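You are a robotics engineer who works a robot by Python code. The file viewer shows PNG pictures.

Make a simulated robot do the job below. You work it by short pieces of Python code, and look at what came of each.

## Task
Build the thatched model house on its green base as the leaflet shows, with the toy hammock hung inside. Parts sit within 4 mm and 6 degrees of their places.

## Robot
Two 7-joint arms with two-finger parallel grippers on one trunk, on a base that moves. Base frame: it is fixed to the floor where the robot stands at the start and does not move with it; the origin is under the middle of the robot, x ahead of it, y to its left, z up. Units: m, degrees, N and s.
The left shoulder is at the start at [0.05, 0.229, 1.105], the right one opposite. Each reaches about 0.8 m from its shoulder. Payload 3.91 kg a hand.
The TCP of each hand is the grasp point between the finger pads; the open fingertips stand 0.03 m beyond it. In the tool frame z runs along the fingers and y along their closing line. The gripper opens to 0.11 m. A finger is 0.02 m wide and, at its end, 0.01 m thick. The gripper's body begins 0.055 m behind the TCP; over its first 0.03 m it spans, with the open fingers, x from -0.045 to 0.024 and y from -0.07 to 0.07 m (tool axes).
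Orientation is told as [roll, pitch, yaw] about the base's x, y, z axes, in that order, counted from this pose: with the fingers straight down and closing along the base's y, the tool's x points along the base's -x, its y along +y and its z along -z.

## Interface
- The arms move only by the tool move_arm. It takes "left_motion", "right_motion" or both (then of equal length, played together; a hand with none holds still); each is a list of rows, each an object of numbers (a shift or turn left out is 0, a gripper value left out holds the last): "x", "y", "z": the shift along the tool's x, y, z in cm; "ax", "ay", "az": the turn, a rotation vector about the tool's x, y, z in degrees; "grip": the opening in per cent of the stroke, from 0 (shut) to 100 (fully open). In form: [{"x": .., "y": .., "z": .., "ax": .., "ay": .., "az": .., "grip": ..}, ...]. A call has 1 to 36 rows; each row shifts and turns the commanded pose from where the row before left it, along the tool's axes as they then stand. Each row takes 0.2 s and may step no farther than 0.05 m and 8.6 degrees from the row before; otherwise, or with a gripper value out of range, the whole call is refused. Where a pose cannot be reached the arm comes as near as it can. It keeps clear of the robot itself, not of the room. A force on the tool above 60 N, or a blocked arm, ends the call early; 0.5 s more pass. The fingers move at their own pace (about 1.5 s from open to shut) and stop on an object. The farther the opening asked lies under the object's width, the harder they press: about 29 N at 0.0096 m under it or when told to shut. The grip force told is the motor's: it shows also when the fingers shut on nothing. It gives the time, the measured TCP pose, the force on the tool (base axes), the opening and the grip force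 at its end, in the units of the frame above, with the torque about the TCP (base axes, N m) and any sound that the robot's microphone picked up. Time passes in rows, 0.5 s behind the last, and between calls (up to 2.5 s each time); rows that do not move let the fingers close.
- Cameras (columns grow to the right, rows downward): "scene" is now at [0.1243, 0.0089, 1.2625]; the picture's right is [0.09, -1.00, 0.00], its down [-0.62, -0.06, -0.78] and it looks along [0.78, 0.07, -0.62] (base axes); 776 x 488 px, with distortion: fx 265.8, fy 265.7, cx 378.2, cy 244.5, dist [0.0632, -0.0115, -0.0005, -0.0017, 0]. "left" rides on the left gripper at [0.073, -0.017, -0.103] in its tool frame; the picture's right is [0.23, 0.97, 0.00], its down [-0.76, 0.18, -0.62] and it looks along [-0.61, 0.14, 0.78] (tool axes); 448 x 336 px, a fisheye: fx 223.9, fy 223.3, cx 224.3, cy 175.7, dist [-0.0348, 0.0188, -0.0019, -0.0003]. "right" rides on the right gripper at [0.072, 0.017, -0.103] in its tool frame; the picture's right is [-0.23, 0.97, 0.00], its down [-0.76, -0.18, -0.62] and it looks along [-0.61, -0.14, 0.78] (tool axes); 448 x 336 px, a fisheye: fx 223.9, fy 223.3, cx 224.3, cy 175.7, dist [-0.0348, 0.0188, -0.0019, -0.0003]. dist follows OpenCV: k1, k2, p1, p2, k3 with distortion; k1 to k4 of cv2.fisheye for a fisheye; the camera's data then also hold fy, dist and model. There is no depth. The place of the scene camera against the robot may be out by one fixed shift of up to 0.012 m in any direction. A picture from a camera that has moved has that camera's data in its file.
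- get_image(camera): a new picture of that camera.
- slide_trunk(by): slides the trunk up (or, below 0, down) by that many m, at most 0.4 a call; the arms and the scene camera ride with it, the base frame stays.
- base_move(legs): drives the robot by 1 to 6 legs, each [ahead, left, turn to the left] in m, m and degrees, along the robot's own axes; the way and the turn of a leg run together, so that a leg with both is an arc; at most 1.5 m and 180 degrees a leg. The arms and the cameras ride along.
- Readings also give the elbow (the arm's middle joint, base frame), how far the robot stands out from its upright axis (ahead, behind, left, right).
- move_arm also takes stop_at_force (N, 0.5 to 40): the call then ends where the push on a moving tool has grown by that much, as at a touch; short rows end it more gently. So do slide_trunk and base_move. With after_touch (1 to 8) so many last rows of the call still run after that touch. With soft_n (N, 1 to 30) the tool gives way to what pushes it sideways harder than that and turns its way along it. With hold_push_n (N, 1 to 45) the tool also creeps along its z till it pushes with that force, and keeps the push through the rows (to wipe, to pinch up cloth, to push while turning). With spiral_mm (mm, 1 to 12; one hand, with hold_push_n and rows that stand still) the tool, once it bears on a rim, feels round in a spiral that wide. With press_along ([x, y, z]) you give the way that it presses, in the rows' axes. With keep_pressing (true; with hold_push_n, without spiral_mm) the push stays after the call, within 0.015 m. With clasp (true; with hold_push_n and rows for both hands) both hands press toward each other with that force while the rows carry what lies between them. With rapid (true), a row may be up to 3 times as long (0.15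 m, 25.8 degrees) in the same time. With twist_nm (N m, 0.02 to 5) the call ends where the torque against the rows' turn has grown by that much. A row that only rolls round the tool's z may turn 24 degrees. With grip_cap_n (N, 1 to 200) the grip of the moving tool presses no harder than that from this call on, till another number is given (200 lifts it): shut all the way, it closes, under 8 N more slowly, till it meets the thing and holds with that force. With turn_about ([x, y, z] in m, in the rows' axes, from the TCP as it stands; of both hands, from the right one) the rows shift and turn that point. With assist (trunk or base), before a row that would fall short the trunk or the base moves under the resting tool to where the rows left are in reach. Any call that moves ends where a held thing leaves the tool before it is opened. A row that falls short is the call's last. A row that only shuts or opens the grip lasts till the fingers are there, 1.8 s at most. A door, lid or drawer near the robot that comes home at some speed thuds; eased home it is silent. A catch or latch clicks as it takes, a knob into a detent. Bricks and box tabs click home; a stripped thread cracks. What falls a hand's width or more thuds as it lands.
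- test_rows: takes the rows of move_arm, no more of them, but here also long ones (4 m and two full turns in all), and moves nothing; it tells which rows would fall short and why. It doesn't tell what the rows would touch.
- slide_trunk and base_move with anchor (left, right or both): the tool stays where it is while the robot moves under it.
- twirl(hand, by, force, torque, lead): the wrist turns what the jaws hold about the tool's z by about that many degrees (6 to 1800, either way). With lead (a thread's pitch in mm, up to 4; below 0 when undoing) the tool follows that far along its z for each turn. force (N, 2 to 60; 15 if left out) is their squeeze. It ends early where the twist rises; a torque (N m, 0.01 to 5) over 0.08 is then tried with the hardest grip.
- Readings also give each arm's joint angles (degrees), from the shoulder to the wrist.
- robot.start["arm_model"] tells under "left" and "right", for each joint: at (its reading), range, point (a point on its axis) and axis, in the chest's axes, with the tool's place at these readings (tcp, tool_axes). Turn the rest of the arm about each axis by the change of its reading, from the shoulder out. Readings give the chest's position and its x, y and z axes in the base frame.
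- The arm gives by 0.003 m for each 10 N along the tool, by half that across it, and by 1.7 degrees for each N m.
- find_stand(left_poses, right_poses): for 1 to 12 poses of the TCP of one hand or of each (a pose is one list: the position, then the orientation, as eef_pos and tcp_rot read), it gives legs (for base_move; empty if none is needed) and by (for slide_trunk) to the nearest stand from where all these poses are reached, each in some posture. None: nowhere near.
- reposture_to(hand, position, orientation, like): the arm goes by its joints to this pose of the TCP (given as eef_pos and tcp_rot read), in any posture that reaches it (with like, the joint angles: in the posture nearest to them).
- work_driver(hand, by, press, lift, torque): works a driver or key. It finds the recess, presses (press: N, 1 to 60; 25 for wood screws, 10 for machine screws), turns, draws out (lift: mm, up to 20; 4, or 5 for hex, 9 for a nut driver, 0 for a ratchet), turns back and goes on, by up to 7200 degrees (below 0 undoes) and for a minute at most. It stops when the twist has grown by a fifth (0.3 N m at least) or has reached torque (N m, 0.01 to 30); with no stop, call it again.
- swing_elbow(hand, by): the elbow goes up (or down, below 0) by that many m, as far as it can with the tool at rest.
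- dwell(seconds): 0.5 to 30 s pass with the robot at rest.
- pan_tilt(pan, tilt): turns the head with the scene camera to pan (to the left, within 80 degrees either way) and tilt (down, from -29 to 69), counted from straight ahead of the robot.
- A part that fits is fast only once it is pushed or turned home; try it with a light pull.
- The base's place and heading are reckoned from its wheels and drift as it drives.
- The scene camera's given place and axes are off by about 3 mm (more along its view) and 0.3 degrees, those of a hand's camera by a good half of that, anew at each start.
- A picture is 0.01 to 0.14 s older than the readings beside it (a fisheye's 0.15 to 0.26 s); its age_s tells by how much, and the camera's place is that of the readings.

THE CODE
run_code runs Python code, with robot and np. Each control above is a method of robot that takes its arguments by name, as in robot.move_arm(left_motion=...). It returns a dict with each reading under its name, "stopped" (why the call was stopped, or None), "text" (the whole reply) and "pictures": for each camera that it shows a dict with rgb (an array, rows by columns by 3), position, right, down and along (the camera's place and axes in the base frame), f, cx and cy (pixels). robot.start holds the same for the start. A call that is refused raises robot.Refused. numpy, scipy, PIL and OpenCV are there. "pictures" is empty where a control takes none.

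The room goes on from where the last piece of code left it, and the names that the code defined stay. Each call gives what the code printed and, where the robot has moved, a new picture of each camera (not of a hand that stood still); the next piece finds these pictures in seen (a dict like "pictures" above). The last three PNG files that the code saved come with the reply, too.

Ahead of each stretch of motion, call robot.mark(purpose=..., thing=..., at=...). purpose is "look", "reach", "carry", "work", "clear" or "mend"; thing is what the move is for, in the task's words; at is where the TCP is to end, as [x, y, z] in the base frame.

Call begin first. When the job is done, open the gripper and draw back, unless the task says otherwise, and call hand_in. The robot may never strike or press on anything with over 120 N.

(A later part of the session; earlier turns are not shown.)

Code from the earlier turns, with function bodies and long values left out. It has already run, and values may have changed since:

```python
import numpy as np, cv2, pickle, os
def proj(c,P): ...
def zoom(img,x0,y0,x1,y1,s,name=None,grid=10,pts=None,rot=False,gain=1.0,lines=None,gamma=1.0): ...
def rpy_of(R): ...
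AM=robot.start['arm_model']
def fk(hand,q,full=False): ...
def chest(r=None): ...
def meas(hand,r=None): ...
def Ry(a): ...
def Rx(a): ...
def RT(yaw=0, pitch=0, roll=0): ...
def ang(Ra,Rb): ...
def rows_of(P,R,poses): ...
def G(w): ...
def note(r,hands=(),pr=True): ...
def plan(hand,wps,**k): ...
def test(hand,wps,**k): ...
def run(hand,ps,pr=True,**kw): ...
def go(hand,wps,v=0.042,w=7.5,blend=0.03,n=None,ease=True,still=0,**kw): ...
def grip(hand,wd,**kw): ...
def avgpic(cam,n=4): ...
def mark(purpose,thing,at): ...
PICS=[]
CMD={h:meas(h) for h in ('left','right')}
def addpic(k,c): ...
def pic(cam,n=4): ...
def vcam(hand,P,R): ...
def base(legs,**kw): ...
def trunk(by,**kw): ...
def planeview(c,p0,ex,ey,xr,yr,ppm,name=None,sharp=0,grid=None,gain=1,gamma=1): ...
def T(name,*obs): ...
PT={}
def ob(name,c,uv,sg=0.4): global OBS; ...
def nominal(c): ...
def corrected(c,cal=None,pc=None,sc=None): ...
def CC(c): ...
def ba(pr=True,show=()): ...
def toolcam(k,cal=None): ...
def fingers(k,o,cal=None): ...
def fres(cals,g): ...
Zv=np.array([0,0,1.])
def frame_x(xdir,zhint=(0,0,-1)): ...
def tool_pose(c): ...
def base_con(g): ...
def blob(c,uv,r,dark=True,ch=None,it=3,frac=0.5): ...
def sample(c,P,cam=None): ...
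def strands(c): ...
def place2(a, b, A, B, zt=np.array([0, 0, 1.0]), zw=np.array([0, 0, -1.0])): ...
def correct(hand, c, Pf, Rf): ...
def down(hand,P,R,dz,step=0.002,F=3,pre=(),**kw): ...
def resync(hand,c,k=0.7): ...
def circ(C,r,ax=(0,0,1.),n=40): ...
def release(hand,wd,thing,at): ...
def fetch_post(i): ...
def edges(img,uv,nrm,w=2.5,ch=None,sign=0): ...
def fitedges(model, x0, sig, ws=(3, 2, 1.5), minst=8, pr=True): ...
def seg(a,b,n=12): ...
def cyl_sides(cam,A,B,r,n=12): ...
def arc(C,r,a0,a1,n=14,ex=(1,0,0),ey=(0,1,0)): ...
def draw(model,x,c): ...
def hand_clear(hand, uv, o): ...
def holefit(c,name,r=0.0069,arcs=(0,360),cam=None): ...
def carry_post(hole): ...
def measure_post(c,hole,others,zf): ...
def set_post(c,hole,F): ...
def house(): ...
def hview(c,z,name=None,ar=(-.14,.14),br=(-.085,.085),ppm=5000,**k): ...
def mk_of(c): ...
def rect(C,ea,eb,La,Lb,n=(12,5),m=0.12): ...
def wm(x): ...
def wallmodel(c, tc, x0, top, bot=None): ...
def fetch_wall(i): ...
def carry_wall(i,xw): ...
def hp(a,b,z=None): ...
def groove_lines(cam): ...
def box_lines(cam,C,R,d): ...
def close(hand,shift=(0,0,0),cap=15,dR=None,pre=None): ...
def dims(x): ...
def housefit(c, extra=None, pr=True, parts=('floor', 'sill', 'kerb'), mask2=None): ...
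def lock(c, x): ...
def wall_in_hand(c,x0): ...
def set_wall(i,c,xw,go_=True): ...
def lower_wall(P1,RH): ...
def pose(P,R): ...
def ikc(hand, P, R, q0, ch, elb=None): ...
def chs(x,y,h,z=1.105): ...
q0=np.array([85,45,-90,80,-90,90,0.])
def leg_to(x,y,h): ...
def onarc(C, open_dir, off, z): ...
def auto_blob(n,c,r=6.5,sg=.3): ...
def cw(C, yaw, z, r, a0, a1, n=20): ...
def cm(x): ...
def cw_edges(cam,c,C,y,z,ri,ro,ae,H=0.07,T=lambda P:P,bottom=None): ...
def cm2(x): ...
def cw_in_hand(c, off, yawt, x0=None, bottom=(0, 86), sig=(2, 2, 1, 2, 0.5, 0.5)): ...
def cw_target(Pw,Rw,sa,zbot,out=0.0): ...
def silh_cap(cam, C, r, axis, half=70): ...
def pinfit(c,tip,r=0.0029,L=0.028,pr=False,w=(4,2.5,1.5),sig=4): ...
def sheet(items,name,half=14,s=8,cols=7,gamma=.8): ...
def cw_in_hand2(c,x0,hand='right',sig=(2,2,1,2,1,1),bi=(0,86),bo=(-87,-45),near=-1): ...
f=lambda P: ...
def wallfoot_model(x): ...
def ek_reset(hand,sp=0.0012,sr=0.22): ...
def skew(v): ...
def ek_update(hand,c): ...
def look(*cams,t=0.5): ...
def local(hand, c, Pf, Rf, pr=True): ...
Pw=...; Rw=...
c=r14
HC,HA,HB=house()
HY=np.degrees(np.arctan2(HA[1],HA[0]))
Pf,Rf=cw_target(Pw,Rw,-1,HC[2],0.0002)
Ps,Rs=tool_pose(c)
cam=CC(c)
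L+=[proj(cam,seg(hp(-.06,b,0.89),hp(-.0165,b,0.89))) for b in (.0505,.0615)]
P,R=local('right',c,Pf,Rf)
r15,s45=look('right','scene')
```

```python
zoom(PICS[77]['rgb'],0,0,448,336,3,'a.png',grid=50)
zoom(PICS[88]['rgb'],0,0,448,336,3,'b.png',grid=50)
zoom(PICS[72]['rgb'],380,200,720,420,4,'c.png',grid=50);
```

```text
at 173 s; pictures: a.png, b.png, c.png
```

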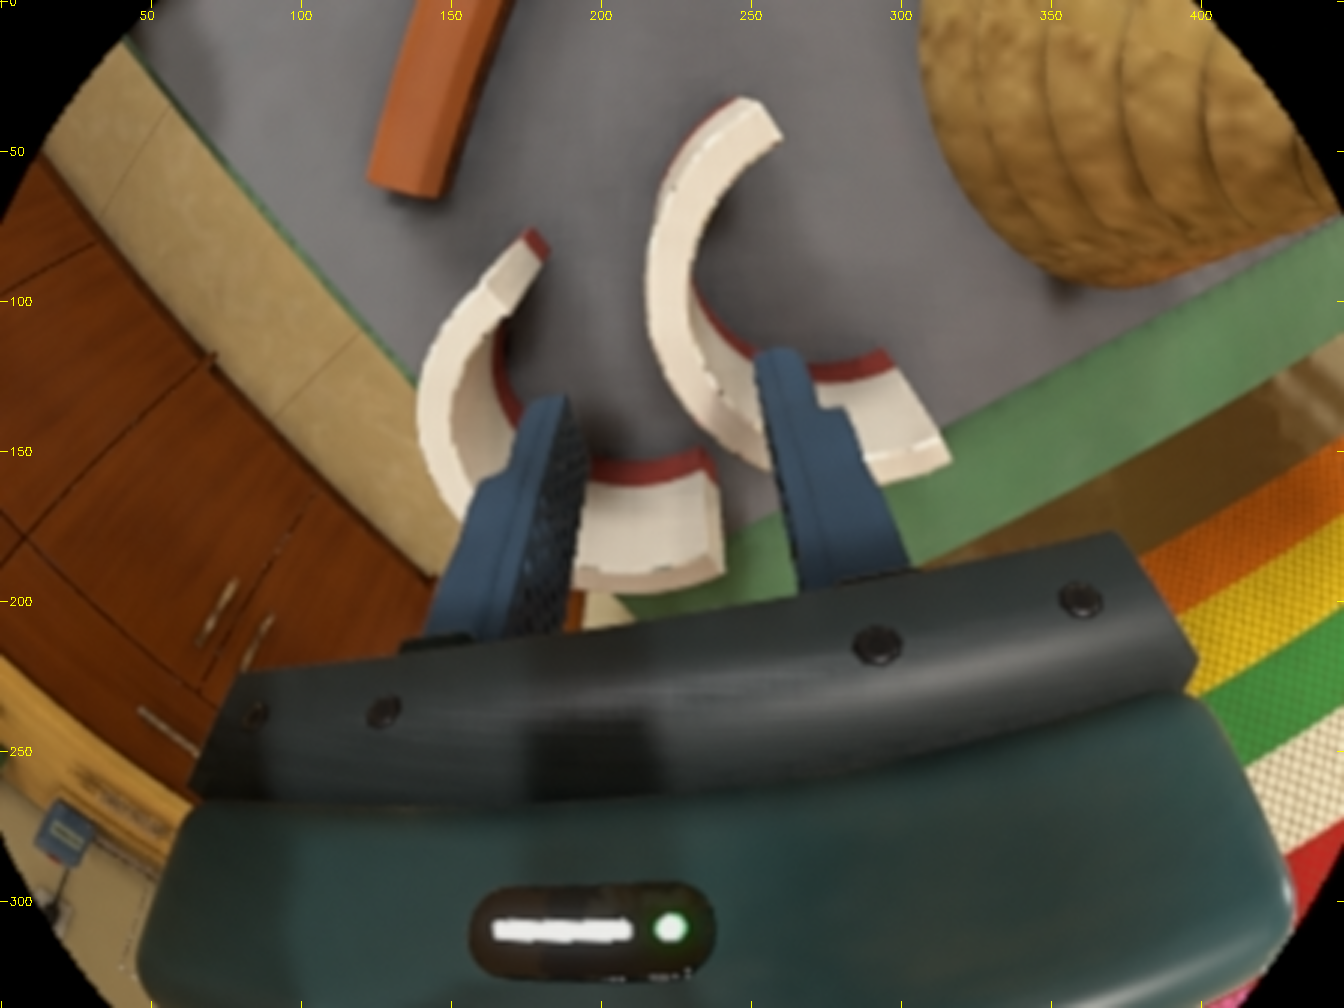

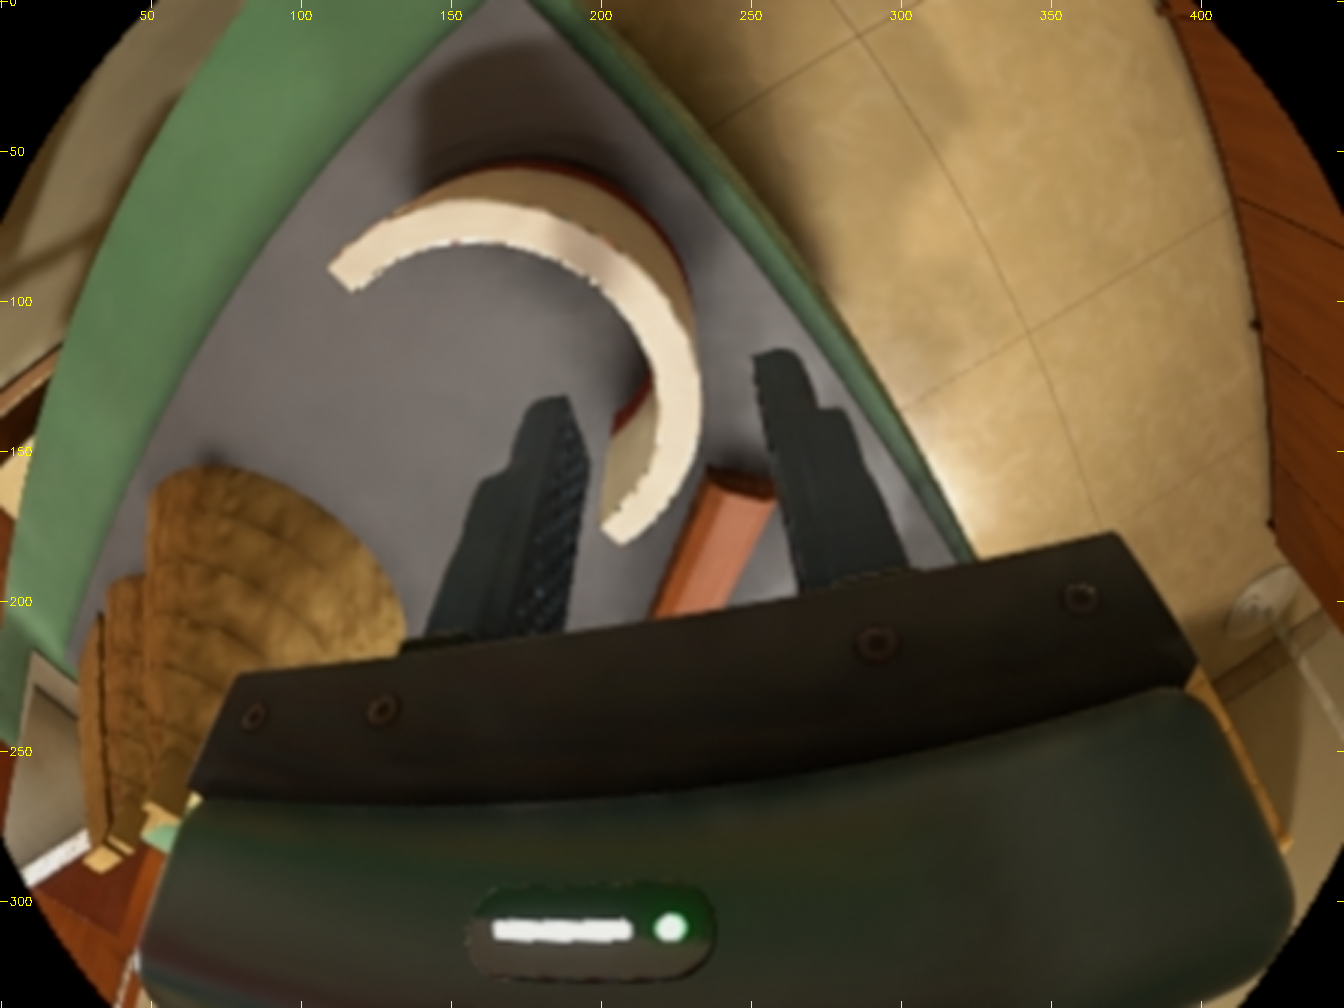

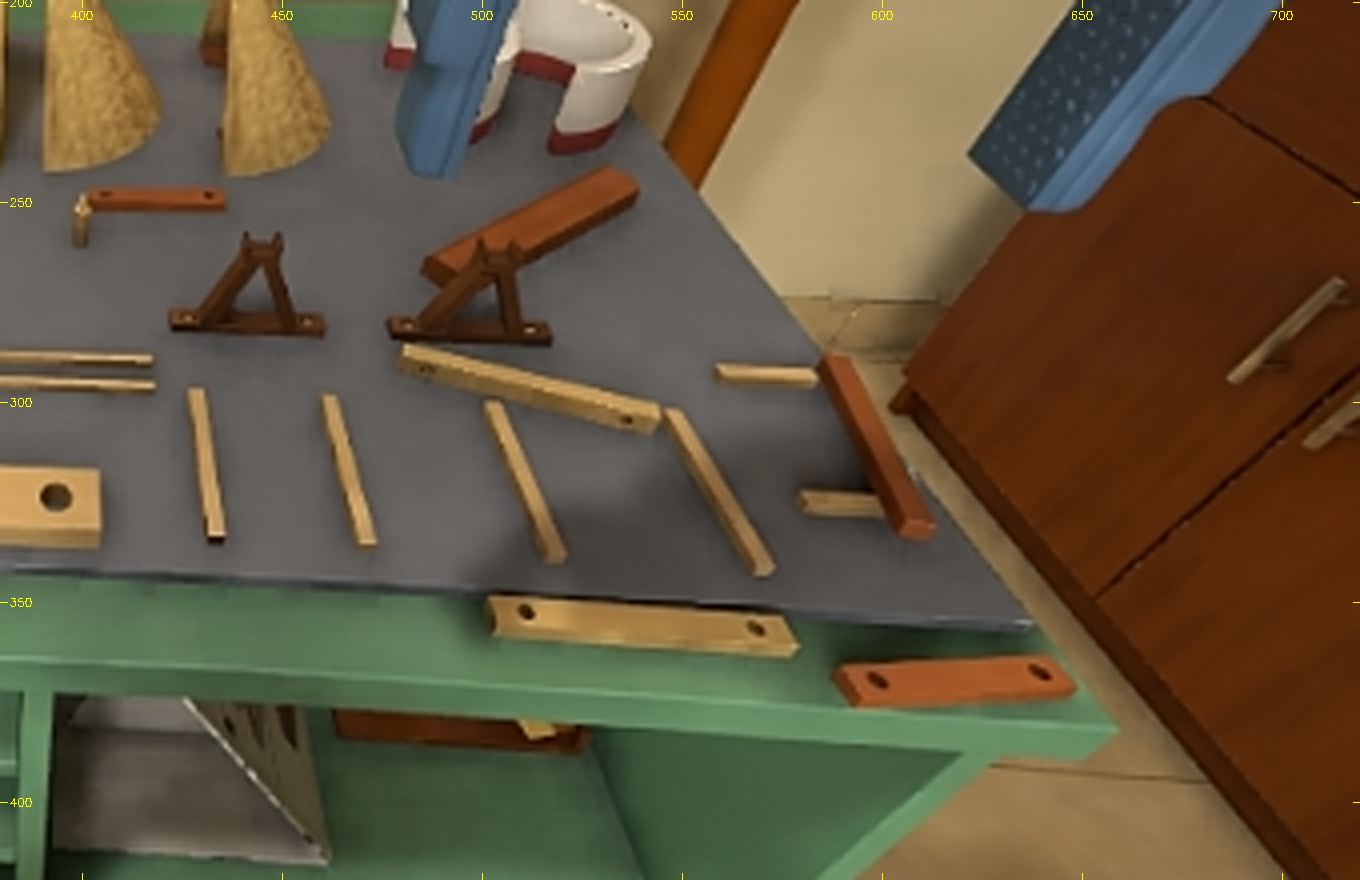

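```python
print(AM['right']['range'], q0)
def yw(a,b): d=np.array(a)-np.array(b); return np.degrees(np.arctan2(d[1],d[0]))
tb1=(PT['tb1a']+PT['tb1b'])/2; tb2=(PT['tb2a']+PT['tb2b'])/2; wp1=(PT['wp1a']+PT['wp1b'])/2
L_=[('TB2',(*tb2[:2],.84),95),('TB1',(*tb1[:2],.835),100),('TB1h',(*tb1[:2],.90),100),('WP1',(*wp1[:2],.835),-87),('WP2',(.637,-.24,.84),-106),('T1',(.672,-.09,.87),-87),('T2',(.677,-.22,.87),-87),('RB',(.62,-.395,.845),3),
 ('tbL',hp(.048,0,.93),182),('tbLh',hp(.048,0,.99),182),('tbL2',hp(.048,0,.93),2),('tbR',hp(-.048,0,.93),182),('wpF',hp(0,.034,.94),-88),('trL',hp(.048,0,1.02),2),('trL0',hp(.048,0,.97),2),('ridge',hp(0,0,1.03),92)]
qs=np.array([76.5, 46.7, -77.6, 113.1, -97.8, 96.0, 148.6])
for st in [(0.1674,0,60.2),(0.1674,0,40),(0.165,0.05,33),(0.15,0.05,33),(0.16,0.1,20),(0.16,0.08,25)]:
    ch=chs(*st) ; print(st)
    for n,P_,y in L_:
        best=None
        for q7 in (-100,100):
            q,e,ea=ikc('right',P_,RT(y),np.r_[30,46,-77,100,-97,96,q7],ch)
            if best is None or e+ea<best[1]+best[2]-0.05: best=(q,e,ea)
        print('  ',n,best[0].round(0),round(best[1],1),round(best[2],1))
```

```text
(x, y, h, z=1.105)
[[-66.0, 170.0], [-23.0, 147.0], [-147.0, 147.0], [2.0, 144.0], [-164.0, 164.0], [-115.0, 115.0], [-172.0, 172.0]] [ 85.  45. -90.  80. -90.  90.   0.]
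(0.1674, 0, 60.2)
   TB2 [ -39.  147.  -46.  107. -158.  -26. -109.] 0.0 0.0
   TB1 [-66. 108. -92. 123. -85. -68. 124.] 0.0 0.0
   TB1h [ -66.  112. -104.  125.  -93.  -78.  126.] 0.0 0.0
   WP1 [  27.  147. -124.  144. -131.    8.  -20.] 0.0 0.0
   WP2 [  34.  142. -103.  127.  -71.   27.  -46.] 0.0 0.0
   T1 [ -66.   48.   69.  132. -104.   99.  -31.] 0.0 0.0
   T2 [ -66.   29.   81.  123. -106.  103.  -61.] 0.0 0.0
   RB [ -25.  118. -113.  105. -111.  -49. -107.] 0.0 0.0
   tbL [  83.   21.  -74.   69. -101.  100.  105.] 0.0 0.0
   tbLh [  83.   17.  -62.   68. -107.  111.  103.] 0.0 0.0
   tbL2 [  83.   21.  -74.   69. -101.  100.  -75.] 0.0 0.0
   tbR [ 81.  38. -75.  97. -96. 100. 115.] 0.0 0.0
   wpF [  82.   31.  -72.   80. -100.  102.   15.] 0.0 0.0
   trL [  85.   16.  -58.   66. -108.  115.  -77.] 0.0 0.0
   trL0 [  83.   19.  -66.   68. -105.  107.  -76.] 0.0 0.0
   ridge [  86.   25.  -62.   80.  -98.  115. -160.] 0.0 0.0
(0.1674, 0, 40)
   TB2 [ 64.  71. -71.  94. -98.  85. 147.] 0.0 0.0
   TB1 [   4.  138.  -98.  133. -164.   -5. -172.] 0.0 0.0
   TB1h [-65. 147. -90. 135.  84.  66. -47.] 4.9 0.5
   WP1 [  80.  138. -111.  144. -106.   69.  -46.] 16.3 1.9
   WP2 [  93.  120. -108.  127. -100.   79.  -26.] 0.0 0.0
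   T1 [ 50.  90. -59. 123. -95.  82. -20.] 0.0 0.0
   T2 [  93.  112. -101.  121.  -95.   84.  -44.] 0.0 0.0
   RB [  95.  138. -104.  112.  -97.   81. -168.] 0.0 0.0
   tbL [  88.  -20.  -73.   23. -107.   95.   81.] 0.0 0.0
   tbLh [ 98. -23. -86.  16. -89.  97.  77.] 0.1 0.0
   tbL2 [  87.  -20.  -70.   23. -110.   96. -100.] 0.0 0.0
   tbR [  83.    7.  -76.   72. -101.  100.  101.] 0.0 0.0
   wpF [  84.   -5.  -69.   47. -109.  101.   -3.] 0.0 0.0
   trL [101. -23. -89.  15.  97. -99.  77.] 3.1 0.4
   trL0 [  91.  -22.  -66.   20. -111.   99. -101.] 0.0 0.0
   ridge [ 121.  -11. -131.   49.  -36.   82.  172.] 0.0 0.0
(0.165, 0.05, 33)
   TB2 [ 66.  66. -71.  90. -99.  86. 140.] 0.0 0.0
   TB1 [  -5.  137.  -88.  126. -163.  -11. -172.] 0.0 0.0
   TB1h [ 23. 147. -90. 127. -50.  31.  69.] 9.6 0.6
   WP1 [ -66.   34.   62.  142. -113.   97.  -60.] 0.0 0.0
   WP2 [  88.  113. -103.  120.  -97.   76.  -33.] 0.0 0.0
   T1 [ 41.  86. -48. 119. -96.  86. -28.] 0.0 0.0
   T2 [ 86. 105. -95. 114. -93.  81. -51.] 0.0 0.0
   RB [ 20. 126. -79. 104. -51.  38. 172.] 0.0 0.0
   tbL [  84.  -16.  -71.   41. -109.   99.   86.] 0.0 0.0
   tbLh [  90.  -18.  -67.   37. -109.  104.   84.] 0.0 0.0
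   tbL2 [  84.  -16.  -72.   41. -108.   98.  -94.] 0.0 0.0
   tbR [ 83.   6. -78.  78. -99. 100. 101.] 0.0 0.0
   wpF [  83.   -5.  -70.   55. -108.  102.   -2.] 0.0 0.0
   trL [  92.  -20.  -60.   34. -114.  108.  -98.] 0.0 0.0
   trL0 [  91.  -17.  -76.   39. -101.  100.  -94.] 0.0 0.0
   ridge [ 124.  -11. -127.   57.  -38.   79.  172.] 0.0 0.0
(0.15, 0.05, 33)
   TB2 [ 69.  65. -74.  86. -99.  86. 138.] 0.0 0.0
   TB1 [  -8.  136.  -84.  124. -160.  -13. -172.] 0.0 0.0
   TB1h [ 54. 147. -90. 126. -75.  56.  87.] 0.7 0.1
   WP1 [  70.  130. -101.  140. -102.   63.  -48.] 0.0 0.0
   WP2 [  88.  111. -103.  117.  -96.   76.  -34.] 0.0 0.0
   T1 [ 44.  84. -50. 116. -96.  87. -30.] 0.0 0.0
   T2 [ 69. 103. -81. 111. -90.  77. -52.] 0.0 0.0
   RB [ 18. 125. -76. 101. -50.  39. 172.] 0.0 0.0
   tbL [  86.  -17.  -75.   37. -106.   97.   83.] 0.0 0.0
   tbLh [  92.  -18.  -70.   33. -105.  102.   81.] 0.0 0.0
   tbL2 [  84.  -17.  -70.   37. -111.   98.  -98.] 0.0 0.0
   tbR [  83.    7.  -77.   76. -100.  100.   98.] 0.0 0.0
   wpF [  83.   -5.  -70.   52. -108.  102.   -5.] 0.0 0.0
   trL [  95.  -21.  -63.   29. -110.  105. -101.] 0.0 0.0
   trL0 [  89.  -18.  -70.   35. -107.  101.  -98.] 0.0 0.0
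   ridge [ 120.   -9. -122.   55.  -44.   82.  172.] 0.0 0.0
(0.16, 0.1, 20)
   TB2 [ 76.  51. -82.  77. -98.  85. 131.] 0.0 0.0
   TB1 [ -26.  140.  -63.  117. -156.  -18. -172.] 0.0 0.0
   TB1h [ 96. 129. -95. 119. -94.  92.  90.] 0.0 0.0
   WP1 [  88.  116. -107.  133. -102.   75.  -55.] 0.0 0.0
   WP2 [ 63.  94. -79. 109. -93.  75. -39.] 0.0 0.0
   T1 [ 68.  71. -73. 108. -98.  89. -37.] 0.0 0.0
   T2 [ 42.  86. -48. 103. -94.  85. -58.] 0.0 0.0
   RB [ -1. 117. -48.  92. -54.  47. 172.] 0.0 0.0
   tbL [ 92. -23. -90.  41. -88.  90.  82.] 3.6 0.4
   tbLh [100. -23. -90.  40. -81.  94.  82.] 5.8 0.7
   tbL2 [ 92. -23. -90.  41. -88.  90. -98.] 3.6 0.4
   tbR [  83.   -2.  -78.   75. -101.  100.   94.] 0.0 0.0
   wpF [  83.  -14.  -71.   52. -108.  101.   -9.] 0.0 0.0
   trL [104. -23. -90.  39. -78.  95. -99.] 8.1 1.0
   trL0 [ 97. -23. -90.  41. -84.  93. -98.] 4.7 0.6
   ridge [ 116.  -15. -108.   55.  -55.   86.  172.] 0.0 0.0
(0.16, 0.08, 25)
   TB2 [ 73.  57. -79.  82. -99.  86. 134.] 0.0 0.0
   TB1 [ -18.  138.  -71.  121. -159.  -15. -172.] 0.0 0.0
   TB1h [ 96. 138. -94. 123. -94.  92.  90.] 0.0 0.0
   WP1 [  94.  125. -112.  136. -105.   79.  -55.] 0.0 0.0
   WP2 [  87.  101. -102.  113.  -95.   76.  -36.] 0.0 0.0
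   T1 [ 61.  76. -66. 112. -98.  89. -33.] 0.0 0.0
   T2 [ 67.  94. -76. 107. -91.  80. -55.] 0.0 0.0
   RB [  8. 120. -61.  97. -52.  43. 172.] 0.0 0.0
   tbL [  84.  -23.  -72.   38. -109.   98.   81.] 0.0 0.0
   tbLh [ 98. -23. -86.  34. -87.  97.  81.] 0.0 0.0
   tbL2 [  84.  -23.  -70.   38. -112.   99.  -99.] 0.0 0.0
   tbR [  83.    1.  -77.   76. -100.  100.   96.] 0.0 0.0
   wpF [  83.  -11.  -70.   52. -109.  102.   -7.] 0.0 0.0
   trL [ 103.  -23.  -90.   33.  -79.   97. -100.] 2.5 0.3
   trL0 [  91.  -23.  -75.   36. -101.   99.  -99.] 0.0 0.0
   ridge [ 119.  -13. -115.   55.  -48.   83.  172.] 0.0 0.0
at 173 s; pictures: none, as the robot has not moved
```

```python
L2=[('TB1',(*tb1[:2],.835),100,[90,135,-100,120,-95,85,90]),('TB1h',(*tb1[:2],.90),100,[90,135,-100,120,-95,85,90]),('WP1',(*wp1[:2],.835),-87,[90,120,-105,135,-100,80,-50]),('RB',(.62,-.395,.845),183,[90,120,-100,105,-97,80,10]),
 ('tbL',hp(.048,0,.93),182,[85,-15,-75,40,-100,98,84]),('trL',hp(.048,0,1.02),182,[85,-15,-75,40,-100,98,84])]
rg=np.array(AM['right']['range'])
for st in [(0.15,0.05,33,1.105),(0.15,0.07,30,1.105),(0.16,0.07,30,1.105),(0.16,0.07,30,1.15),(0.16,0.07,30,1.20),(0.16,0.09,30,1.15),(0.16,0.11,30,1.15),(0.16,0.11,28,1.15)]:
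    ch=chs(*st); print(st)
    for n,P_,y,qq in L2:
        q,e,ea=ikc('right',P_,RT(y),np.array(qq,float),ch,elb=-0.03)
        p,Rr,pts=fk('right',q,True); el=ch[0]+ch[1]@pts[3]
        print('  ',n,q.round(0),round(e,1),round(ea,1),'elbow',el.round(3))
```

```text
(0.15, 0.05, 33, 1.105)
   TB1 [  94.  147. -107.  124. -101.   79.   91.] 0.0 0.0 elbow [ 0.209 -0.405  1.084]
   TB1h [ 54. 147. -90. 126. -75.  56.  87.] 0.7 0.1 elbow [ 0.249 -0.38   1.252]
   WP1 [  96.  135. -113.  140. -107.   81.  -53.] 0.0 0.0 elbow [ 0.271 -0.421  1.077]
   RB [  98.  126. -105.  101.  -96.   82.    6.] 0.0 0.0 elbow [ 0.324 -0.424  1.076]
   tbL [  84.  -17.  -68.   37. -113.   99.   82.] 0.0 0.0 elbow [0.499 0.135 1.081]
   trL [  91.  -23.  -49.   29. -126.  109.   77.] 0.0 0.0 elbow [0.477 0.151 1.123]
(0.15, 0.07, 30, 1.105)
   TB1 [  96.  143. -107.  121. -101.   81.   89.] 0.0 0.0 elbow [ 0.206 -0.395  1.076]
   TB1h [ 97. 144. -94. 123. -94.  93.  89.] 0.0 0.0 elbow [ 0.202 -0.394  1.076]
   WP1 [  96.  132. -112.  137. -106.   81.  -56.] 0.0 0.0 elbow [ 0.263 -0.409  1.077]
   RB [  99.  121. -106.   97.  -96.   82.    4.] 0.0 0.0 elbow [ 0.323 -0.412  1.077]
   tbL [  84.  -17.  -70.   41. -110.   99.   83.] 0.0 0.0 elbow [0.506 0.135 1.079]
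   trL [  89.  -23.  -49.   35. -127.  111.   78.] 0.0 0.0 elbow [0.484 0.152 1.112]
(0.16, 0.07, 30, 1.105)
   TB1 [  96.  145. -107.  122. -101.   81.   89.] 0.0 0.0 elbow [ 0.206 -0.392  1.076]
   TB1h [ 96. 146. -94. 124. -94.  93.  88.] 0.0 0.0 elbow [ 0.202 -0.39   1.076]
   WP1 [  96.  134. -113.  139. -107.   81.  -56.] 0.0 0.0 elbow [ 0.262 -0.408  1.077]
   RB [  99.  123. -106.   99.  -96.   82.    4.] 0.0 0.0 elbow [ 0.323 -0.413  1.077]
   tbL [  83.  -16.  -71.   44. -109.   99.   86.] 0.0 0.0 elbow [0.517 0.133 1.078]
   trL [  88.  -22.  -50.   38. -125.  112.   81.] 0.0 0.0 elbow [0.496 0.151 1.109]
(0.16, 0.07, 30, 1.15)
   TB1 [  95.  142. -116.  119. -105.   72.   90.] 0.0 0.0 elbow [ 0.217 -0.396  1.12 ]
   TB1h [  96.  146. -103.  123.  -99.   85.   88.] 0.0 0.0 elbow [ 0.203 -0.39   1.121]
   WP1 [  95.  131. -123.  135. -114.   73.  -54.] 0.0 0.0 elbow [ 0.277 -0.41   1.122]
   RB [  98.  121. -114.   97.  -96.   74.    4.] 0.0 0.0 elbow [ 0.332 -0.412  1.121]
   tbL [  83.  -15.  -83.   44. -101.   91.   86.] 0.0 0.0 elbow [0.52  0.13  1.118]
   trL [  84.  -19.  -58.   42. -120.  107.   83.] 0.0 0.0 elbow [0.507 0.142 1.13 ]
(0.16, 0.07, 30, 1.2)
   TB1 [  95.  138. -126.  114. -108.   62.   92.] 0.0 0.0 elbow [ 0.24  -0.402  1.169]
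   TB1h [  95.  143. -113.  120. -104.   75.   89.] 0.0 0.0 elbow [ 0.213 -0.394  1.17 ]
   WP1 [  93.  124. -133.  129. -120.   62.  -49.] 0.0 0.0 elbow [ 0.311 -0.413  1.177]
   RB [  98.  117. -124.   92.  -95.   63.    5.] 0.0 0.0 elbow [ 0.352 -0.411  1.171]
   tbL [ 83. -16. -97.  41. -91.  82.  85.] 0.0 0.0 elbow [0.515 0.134 1.162]
   trL [  83.  -16.  -73.   44. -108.   98.   86.] 0.0 0.0 elbow [0.518 0.133 1.172]
(0.16, 0.09, 30, 1.15)
   TB1 [  95.  143. -115.  115. -104.   72.   86.] 0.0 0.0 elbow [ 0.216 -0.375  1.12 ]
   TB1h [  96.  146. -102.  119.  -99.   85.   84.] 0.0 0.0 elbow [ 0.202 -0.37   1.121]
   WP1 [  95.  134. -121.  133. -112.   73.  -60.] 0.0 0.0 elbow [ 0.263 -0.388  1.122]
   RB [  98.  121. -114.   93.  -95.   74.    0.] 0.0 0.0 elbow [ 0.332 -0.392  1.121]
   tbL [ 84. -10. -85.  53. -99.  91.  91.] 0.0 0.0 elbow [0.543 0.129 1.118]
   trL [  83.  -13.  -63.   52. -113.  108.   88.] 0.0 0.0 elbow [0.531 0.141 1.125]
(0.16, 0.11, 30, 1.15)
   TB1 [  95.  143. -114.  112. -102.   72.   82.] 0.0 0.0 elbow [ 0.216 -0.355  1.12 ]
   TB1h [  96.  146. -102.  115.  -98.   85.   81.] 0.0 0.0 elbow [ 0.202 -0.35   1.121]
   WP1 [  95.  136. -120.  130. -111.   73.  -65.] 0.0 0.0 elbow [ 0.252 -0.366  1.122]
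   RB [  98.  121. -114.   89.  -94.   74.   -4.] 0.0 0.0 elbow [ 0.333 -0.372  1.121]
   tbL [ 84.  -5. -86.  61. -98.  91.  94.] 0.0 0.0 elbow [0.56  0.129 1.118]
   trL [  83.   -8.  -66.   60. -109.  108.   92.] 0.0 0.0 elbow [0.55  0.141 1.123]
(0.16, 0.11, 28, 1.15)
   TB1 [  96.  140. -115.  112. -102.   72.   83.] 0.0 0.0 elbow [ 0.216 -0.363  1.12 ]
   TB1h [  96.  143. -102.  116.  -98.   85.   82.] 0.0 0.0 elbow [ 0.202 -0.358  1.121]
   WP1 [  95.  132. -120.  130. -110.   73.  -63.] 0.0 0.0 elbow [ 0.255 -0.373  1.122]
   RB [  99.  118. -114.   89.  -94.   74.   -3.] 0.0 0.0 elbow [ 0.333 -0.377  1.121]
   tbL [ 84.  -8. -86.  58. -98.  91.  92.] 0.0 0.0 elbow [0.549 0.129 1.118]
   trL [  83.  -11.  -65.   57. -111.  108.   90.] 0.0 0.0 elbow [0.539 0.141 1.124]
at 173 s; pictures: none, as the robot has not moved
```

```python
P,R=CMD['right']
release('right',0.021,'round wall',P+0.05*Zv)
r=trunk(0.05)
print(meas('right'), chest())
mark('reach','tie beam',[0.78,-0.041,0.84])
leg=leg_to(0.157,0.11,28); print(leg)
r=base([leg])
print(chest(), CMD['right'], meas('right'))
r16,s46=look('right','scene')
```

```text
t=174.9 left pos [-0.0452  0.4698  1.0794] rot [0.2, 0.1, 140.1] d(mm) [0. 0. 0.] da 0.0 F [0.8, -1.0, 0.3] T [0.0, -0.02, -0.01] open 0.0501 gf 0.1 q [87.5, 93.9, -64.4, 120.6, -77.4, 109.8, -71.1] pic 71
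t=174.9 right pos [0.5321 0.271  0.9466] rot [-0.2, 0.3, 156.5] d(mm) [0. 0. 0.] da 0.0 F [0.0, 0.3, 0.0] T [-0.02, 0.0, -0.02] open 0.0206 gf 0.2 q [76.5, 46.7, -77.6, 113.0, -97.8, 96.1, 148.6] pic 95
  | stops so far: 1
[0.168, -0.0007, 1.1562]
(array([0.5321, 0.271 , 0.9466]), array([[ 0.917 , -0.3987,  0.0062],
       [-0.3987, -0.9171,  0.0011],
       [ 0.0052, -0.0035, -1.    ]])) (array([ 0.168 , -0.0007,  1.1562]), array([[ 0.4976, -0.8674,  0.    ],
       [ 0.8674,  0.4976,  0.0001],
       [-0.0001,  0.    ,  1.    ]]))
[0.07002206642394998, 0.08833156234719035, -32.1584674338923]
t=177.0 left pos [0.2258 0.6225 1.0801] rot [0.2, 0.1, 108.0] d(mm) [0. 0. 0.] da 0.0 F [-0.8, -0.3, 0.5] T [-0.01, -0.02, 0.0] open 0.0501 gf 0.0 q [87.5, 93.8, -64.4, 120.5, -77.4, 109.8, -71.1] pic 71
t=177.0 right pos [0.6103 0.1456 0.9464] rot [-0.2, 0.3, 124.3] d(mm) [0. 0. 0.] da 0.0 F [-0.1, -0.1, -1.0] T [0.03, -0.01, -0.01] open 0.0206 gf 0.1 q [76.5, 46.7, -77.5, 113.0, -97.8, 96.1, 148.6] pic 95
  | stops so far: 1
[0.1603, 0.1108, 27.8] [0.1572, 0.1096, 1.1552] [0.475, 0.295, 0.6, 0.505]
(array([0.1572, 0.1096, 1.1552]), array([[ 0.8824, -0.4705,  0.    ],
       [ 0.4705,  0.8824,  0.    ],
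       [ 0.    ,  0.    ,  1.    ]])) (array([0.6103, 0.1456, 0.9464]), array([[ 0.5635, -0.8261,  0.0058],
       [-0.8261, -0.5635, -0.0024],
       [ 0.0052, -0.0035, -1.    ]])) (array([0.6103, 0.1456, 0.9464]), array([[ 0.5635, -0.8261,  0.0058],
       [-0.8261, -0.5635, -0.0024],
       [ 0.0052, -0.0035, -1.    ]]))
t=177.5 right pos [0.6103 0.1457 0.9465] rot [-0.2, 0.3, 124.3] d(mm) [0.  0.1 0.1] da 0.0 F [-0.2, 0.5, 0.3] T [-0.04, -0.02, 0.0] open 0.0206 gf 0.0 q [76.6, 46.7, -77.5, 113.0, -97.8, 96.1, 148.6] pic 95
  | stops so far: 1
at 177 s; pictures: scene, right, left
```

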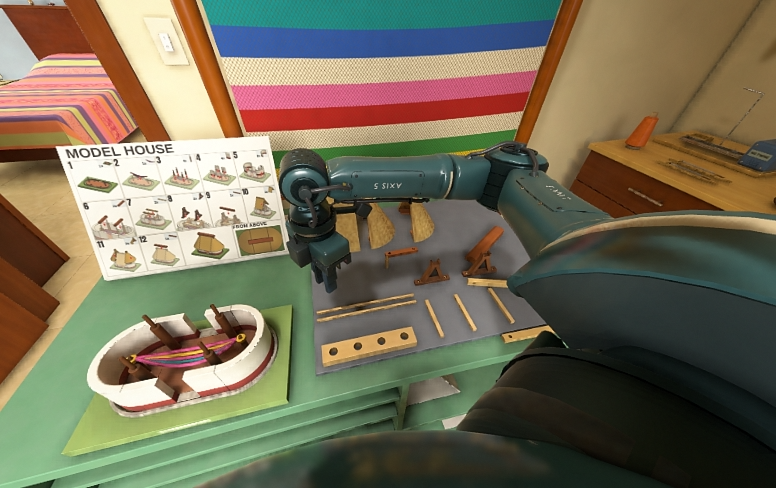

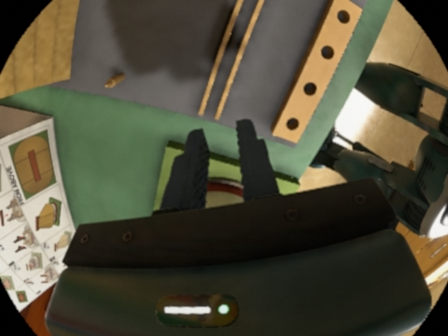

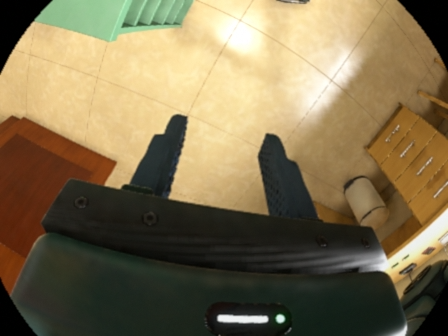

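```python
ek_reset('right')
print(r16['stand'],s46['stand'])
for n in ['ft1','ft2','ft3','ft4']:
    auto_blob(n,r16,r=9); auto_blob(n,s46,r=6.5)
ba()
HC,HA,HB=house(); HY=np.degrees(np.arctan2(HA[1],HA[0])); print(HC,HY)
cam=CC(s46)
pts=[proj(cam,PT[k])[0] for k in PT]
zoom(s46['rgb'],75,285,295,435,6,'a.png',grid=10,pts=[proj(cam,PT[k])[0] for k in ['P_nr','P_fr','P_nl','P_fl','pegR','pegL']])
zoom(s46['rgb'],360,200,560,360,6,'b.png',grid=10,pts=pts)
zoom(s46['rgb'],55,135,290,285,6,'c.png',grid=500);
```

```text
4 4
ft1 97 [ 0.6 -2.6] 6.0
ft1 98 [ 0.2 -0.4] 4.2
ft2 97 [ 0.7 -2.7] 6.5
ft2 98 [ 0.2 -0.2] 4.0
ft3 97 [ 0.7 -2.5] 6.6
ft3 98 [ 0.1 -0.2] 3.9
ft4 97 [ 0.8 -2.1] 6.4
ft4 98 [ 0.1 -0.1] 3.9
scene [-1.45  0.08 -1.18  0.34 -0.06 -0.06] +- [0.75 0.76 1.14 0.1  0.07 0.07]
left [-4.08  0.9   3.79 -0.15  0.05 -0.09] +- [0.42 0.24 0.87 0.08 0.08 0.06]
right [-2.18  0.07 -0.26 -0.27  0.19  0.09] +- [0.48 0.36 0.85 0.09 0.08 0.08]
stands {0: [1.97, -0.9, 0.12], 1: [0.78, -0.16, 0.12], 2: [-1.19, -0.25, -0.05], 3: [-0.03, -0.18, -0.29], 4: [0.0, 0.0, 0.0]}
e2_far [ 0.7671 -0.0181  0.8551] +- [0.9 1.1 1.6] [(11, [0.1, -0.1]), (10, [-1.5, -1.3]), (12, [-0.0, 0.0])]
[0.5527 0.3791 0.8249] 91.79969696364378
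at 177 s; pictures: a.png, b.png, c.png
```

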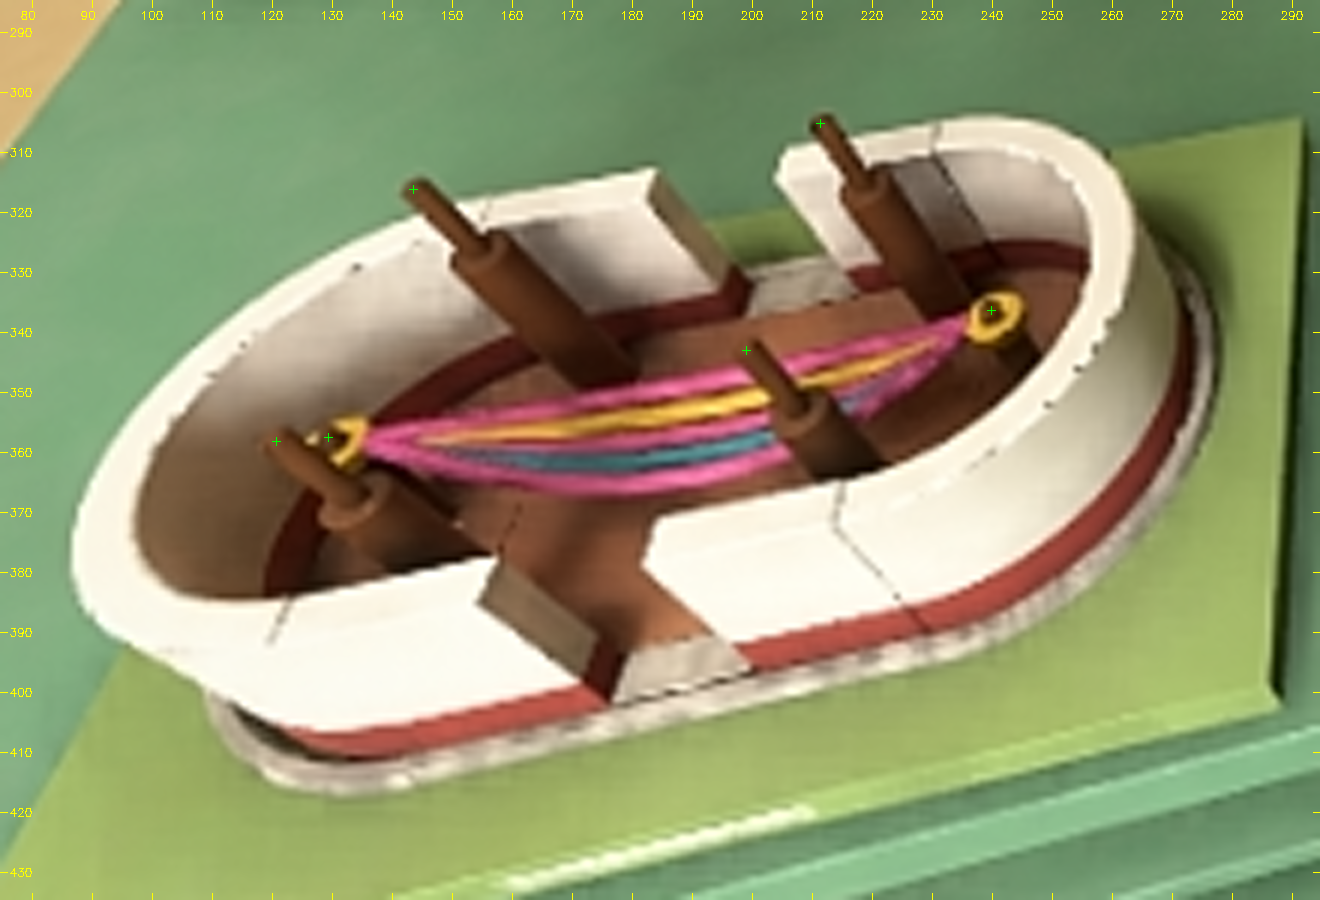

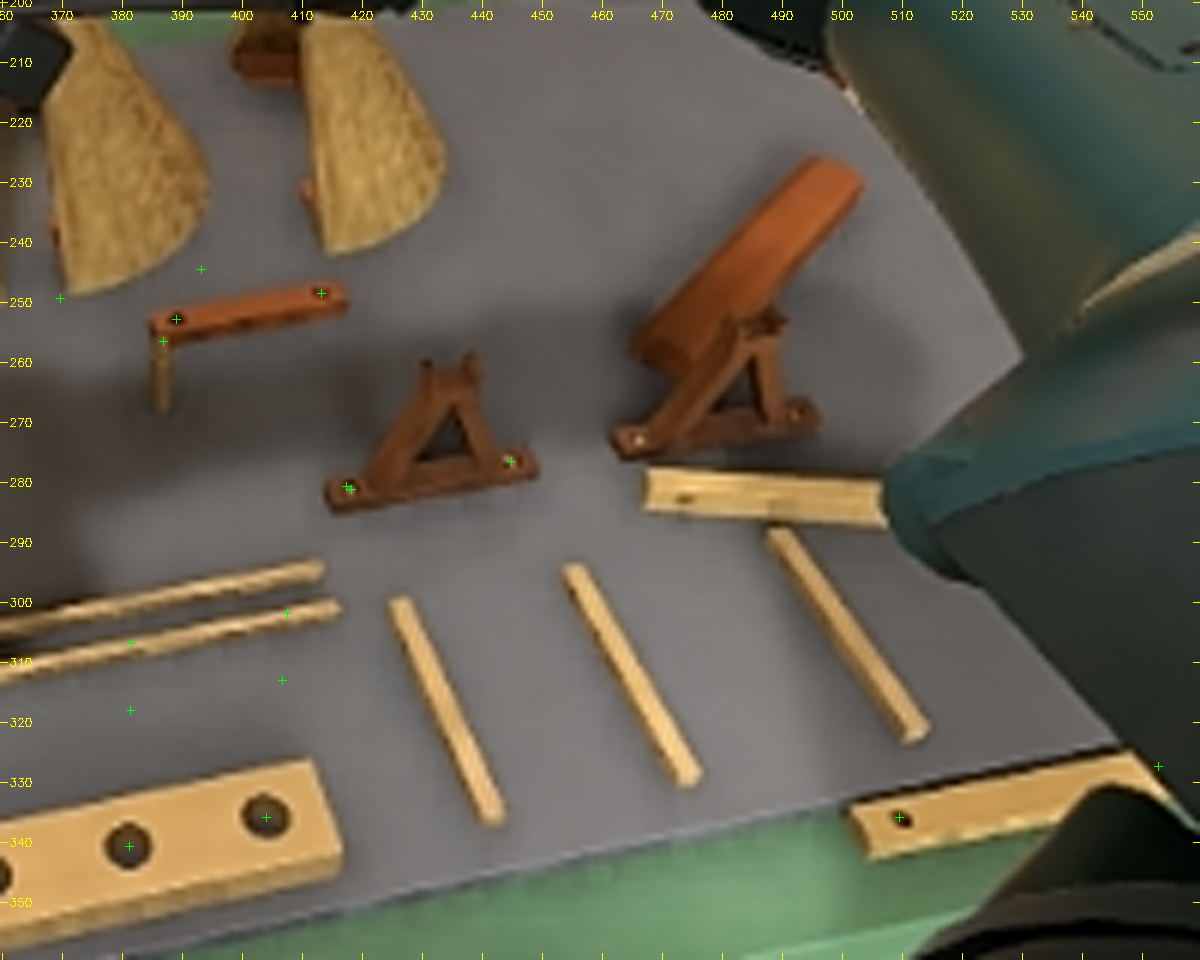

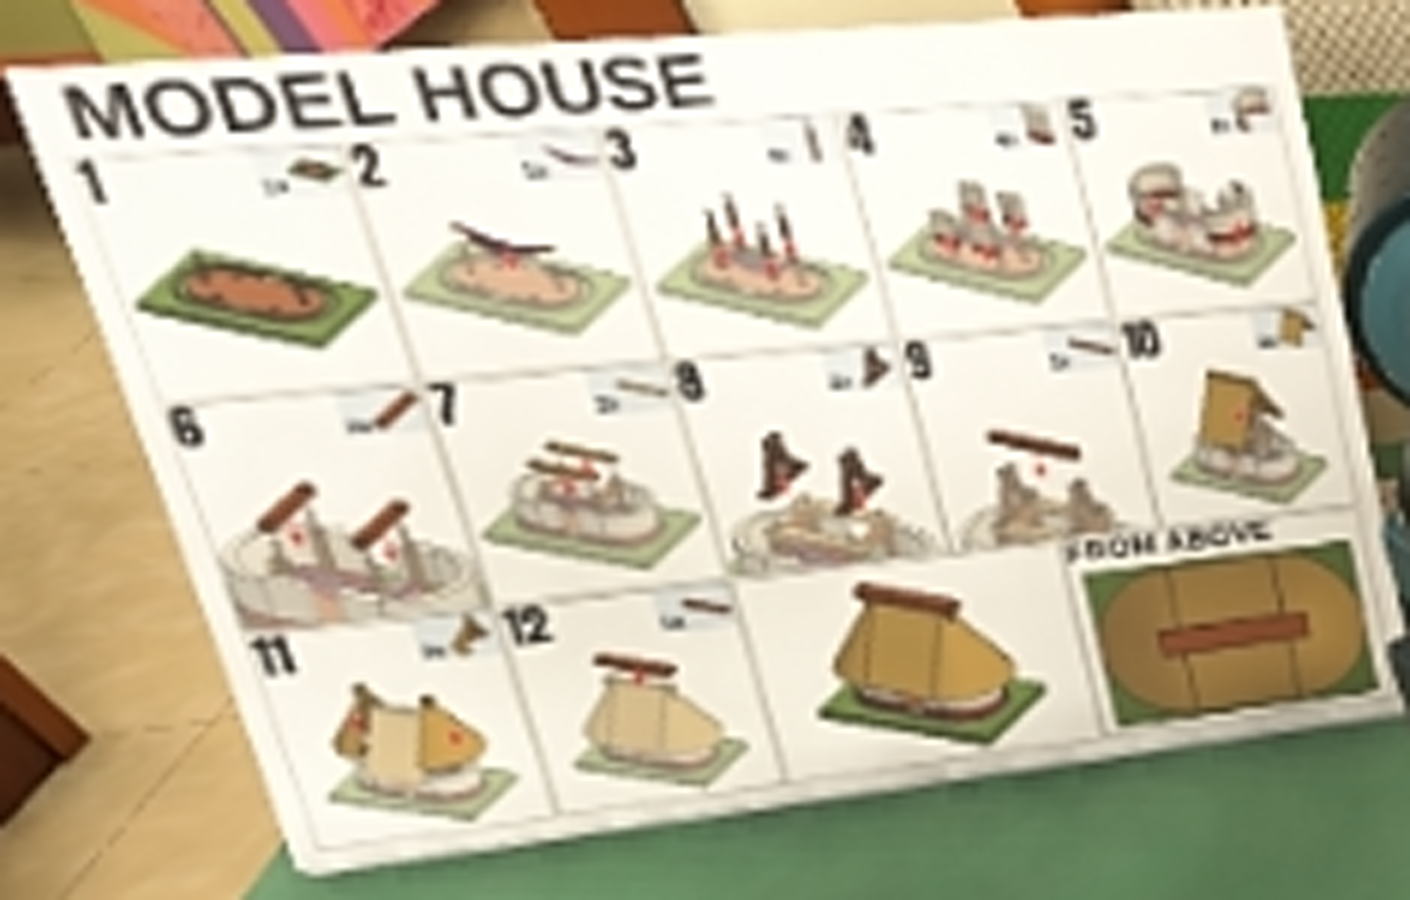

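```python
for n in ['P_fl','P_fr','P_nr','P_nl']:
    uv,img,x=pinfit(s46,PT[n],w=(2,1.5,1),sig=2,L=0.02); print(n,uv.round(1),x.round(2),proj(CC(s46),PT[n])[0].round(1)); ob(n,s46,uv,.5)
ba(pr=False); HC,HA,HB=house(); HY=np.degrees(np.arctan2(HA[1],HA[0])); print(HC,HY)
tb2=(PT['tb2a']+PT['tb2b'])/2; y2=yw(PT['tb2a'],PT['tb2b']); print(tb2,y2)
Ph=np.r_[tb2[:2],0.875]
wps=[(np.r_[tb2[:2]+[-0.008,0.008],0.925],RT(y2),0.032),(Ph,RT(y2),0.032)]
print(test('right',wps))
mark('reach','tie beam',np.r_[tb2[:2],0.84])
r=go('right',wps)
r17,s47=look('right','scene')
zoom(r17['rgb'],100,0,330,200,6,'a.png',grid=10,pts=[proj(CC(r17),PT[k])[0] for k in ['tb2a','tb2b','sp2','tr1a','tr1b']]);
```

```text
P_fl [143.7 315.9] [0.23 0.2  2.95] [143.5 316. ]
P_fr [211.4 305. ] [0.11 0.1  2.92] [211.3 305.1]
P_nr [199.  342.7] [ 0.27 -0.01  2.94] [199.  342.9]
P_nl [121. 358.] [0.02 0.36 2.89] [120.6 358. ]
[0.5529 0.3791 0.8249] 91.76845578991346
[ 0.7795 -0.0445  0.8183] 94.99676866816387
9 rows: every row is in reach
{'stopped': None, 'text': 'every row is in reach', 'every row is in reach': '', 'pictures': {}}
t=179.7 right pos [ 0.7784 -0.0435  0.8737] rot [-0.2, -0.2, 95.3] d(mm) [-1.1  1.  -1.3] da 0.4 F [0.1, -0.8, 0.7] T [0.0, -0.01, -0.01] open 0.0 gf 22.5 q [68.6, 65.5, -77.3, 84.3, -98.0, 82.2, 131.2] pic 97
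  | right joints allow a turn about the tool's z of: [40.0, -300.0] | stops so far: 1
t=180.2 right pos [ 0.7782 -0.0432  0.8737] rot [-0.2, -0.2, 95.3] d(mm) [-1.3  1.3 -1.3] da 0.4 F [0.4, 0.5, 0.0] T [0.02, 0.02, 0.0] open 0.0 gf 22.6 q [68.6, 65.5, -77.3, 84.4, -98.1, 82.2, 131.2] pic 97
  | stops so far: 1
at 180 s; pictures: scene, right, a.png
```

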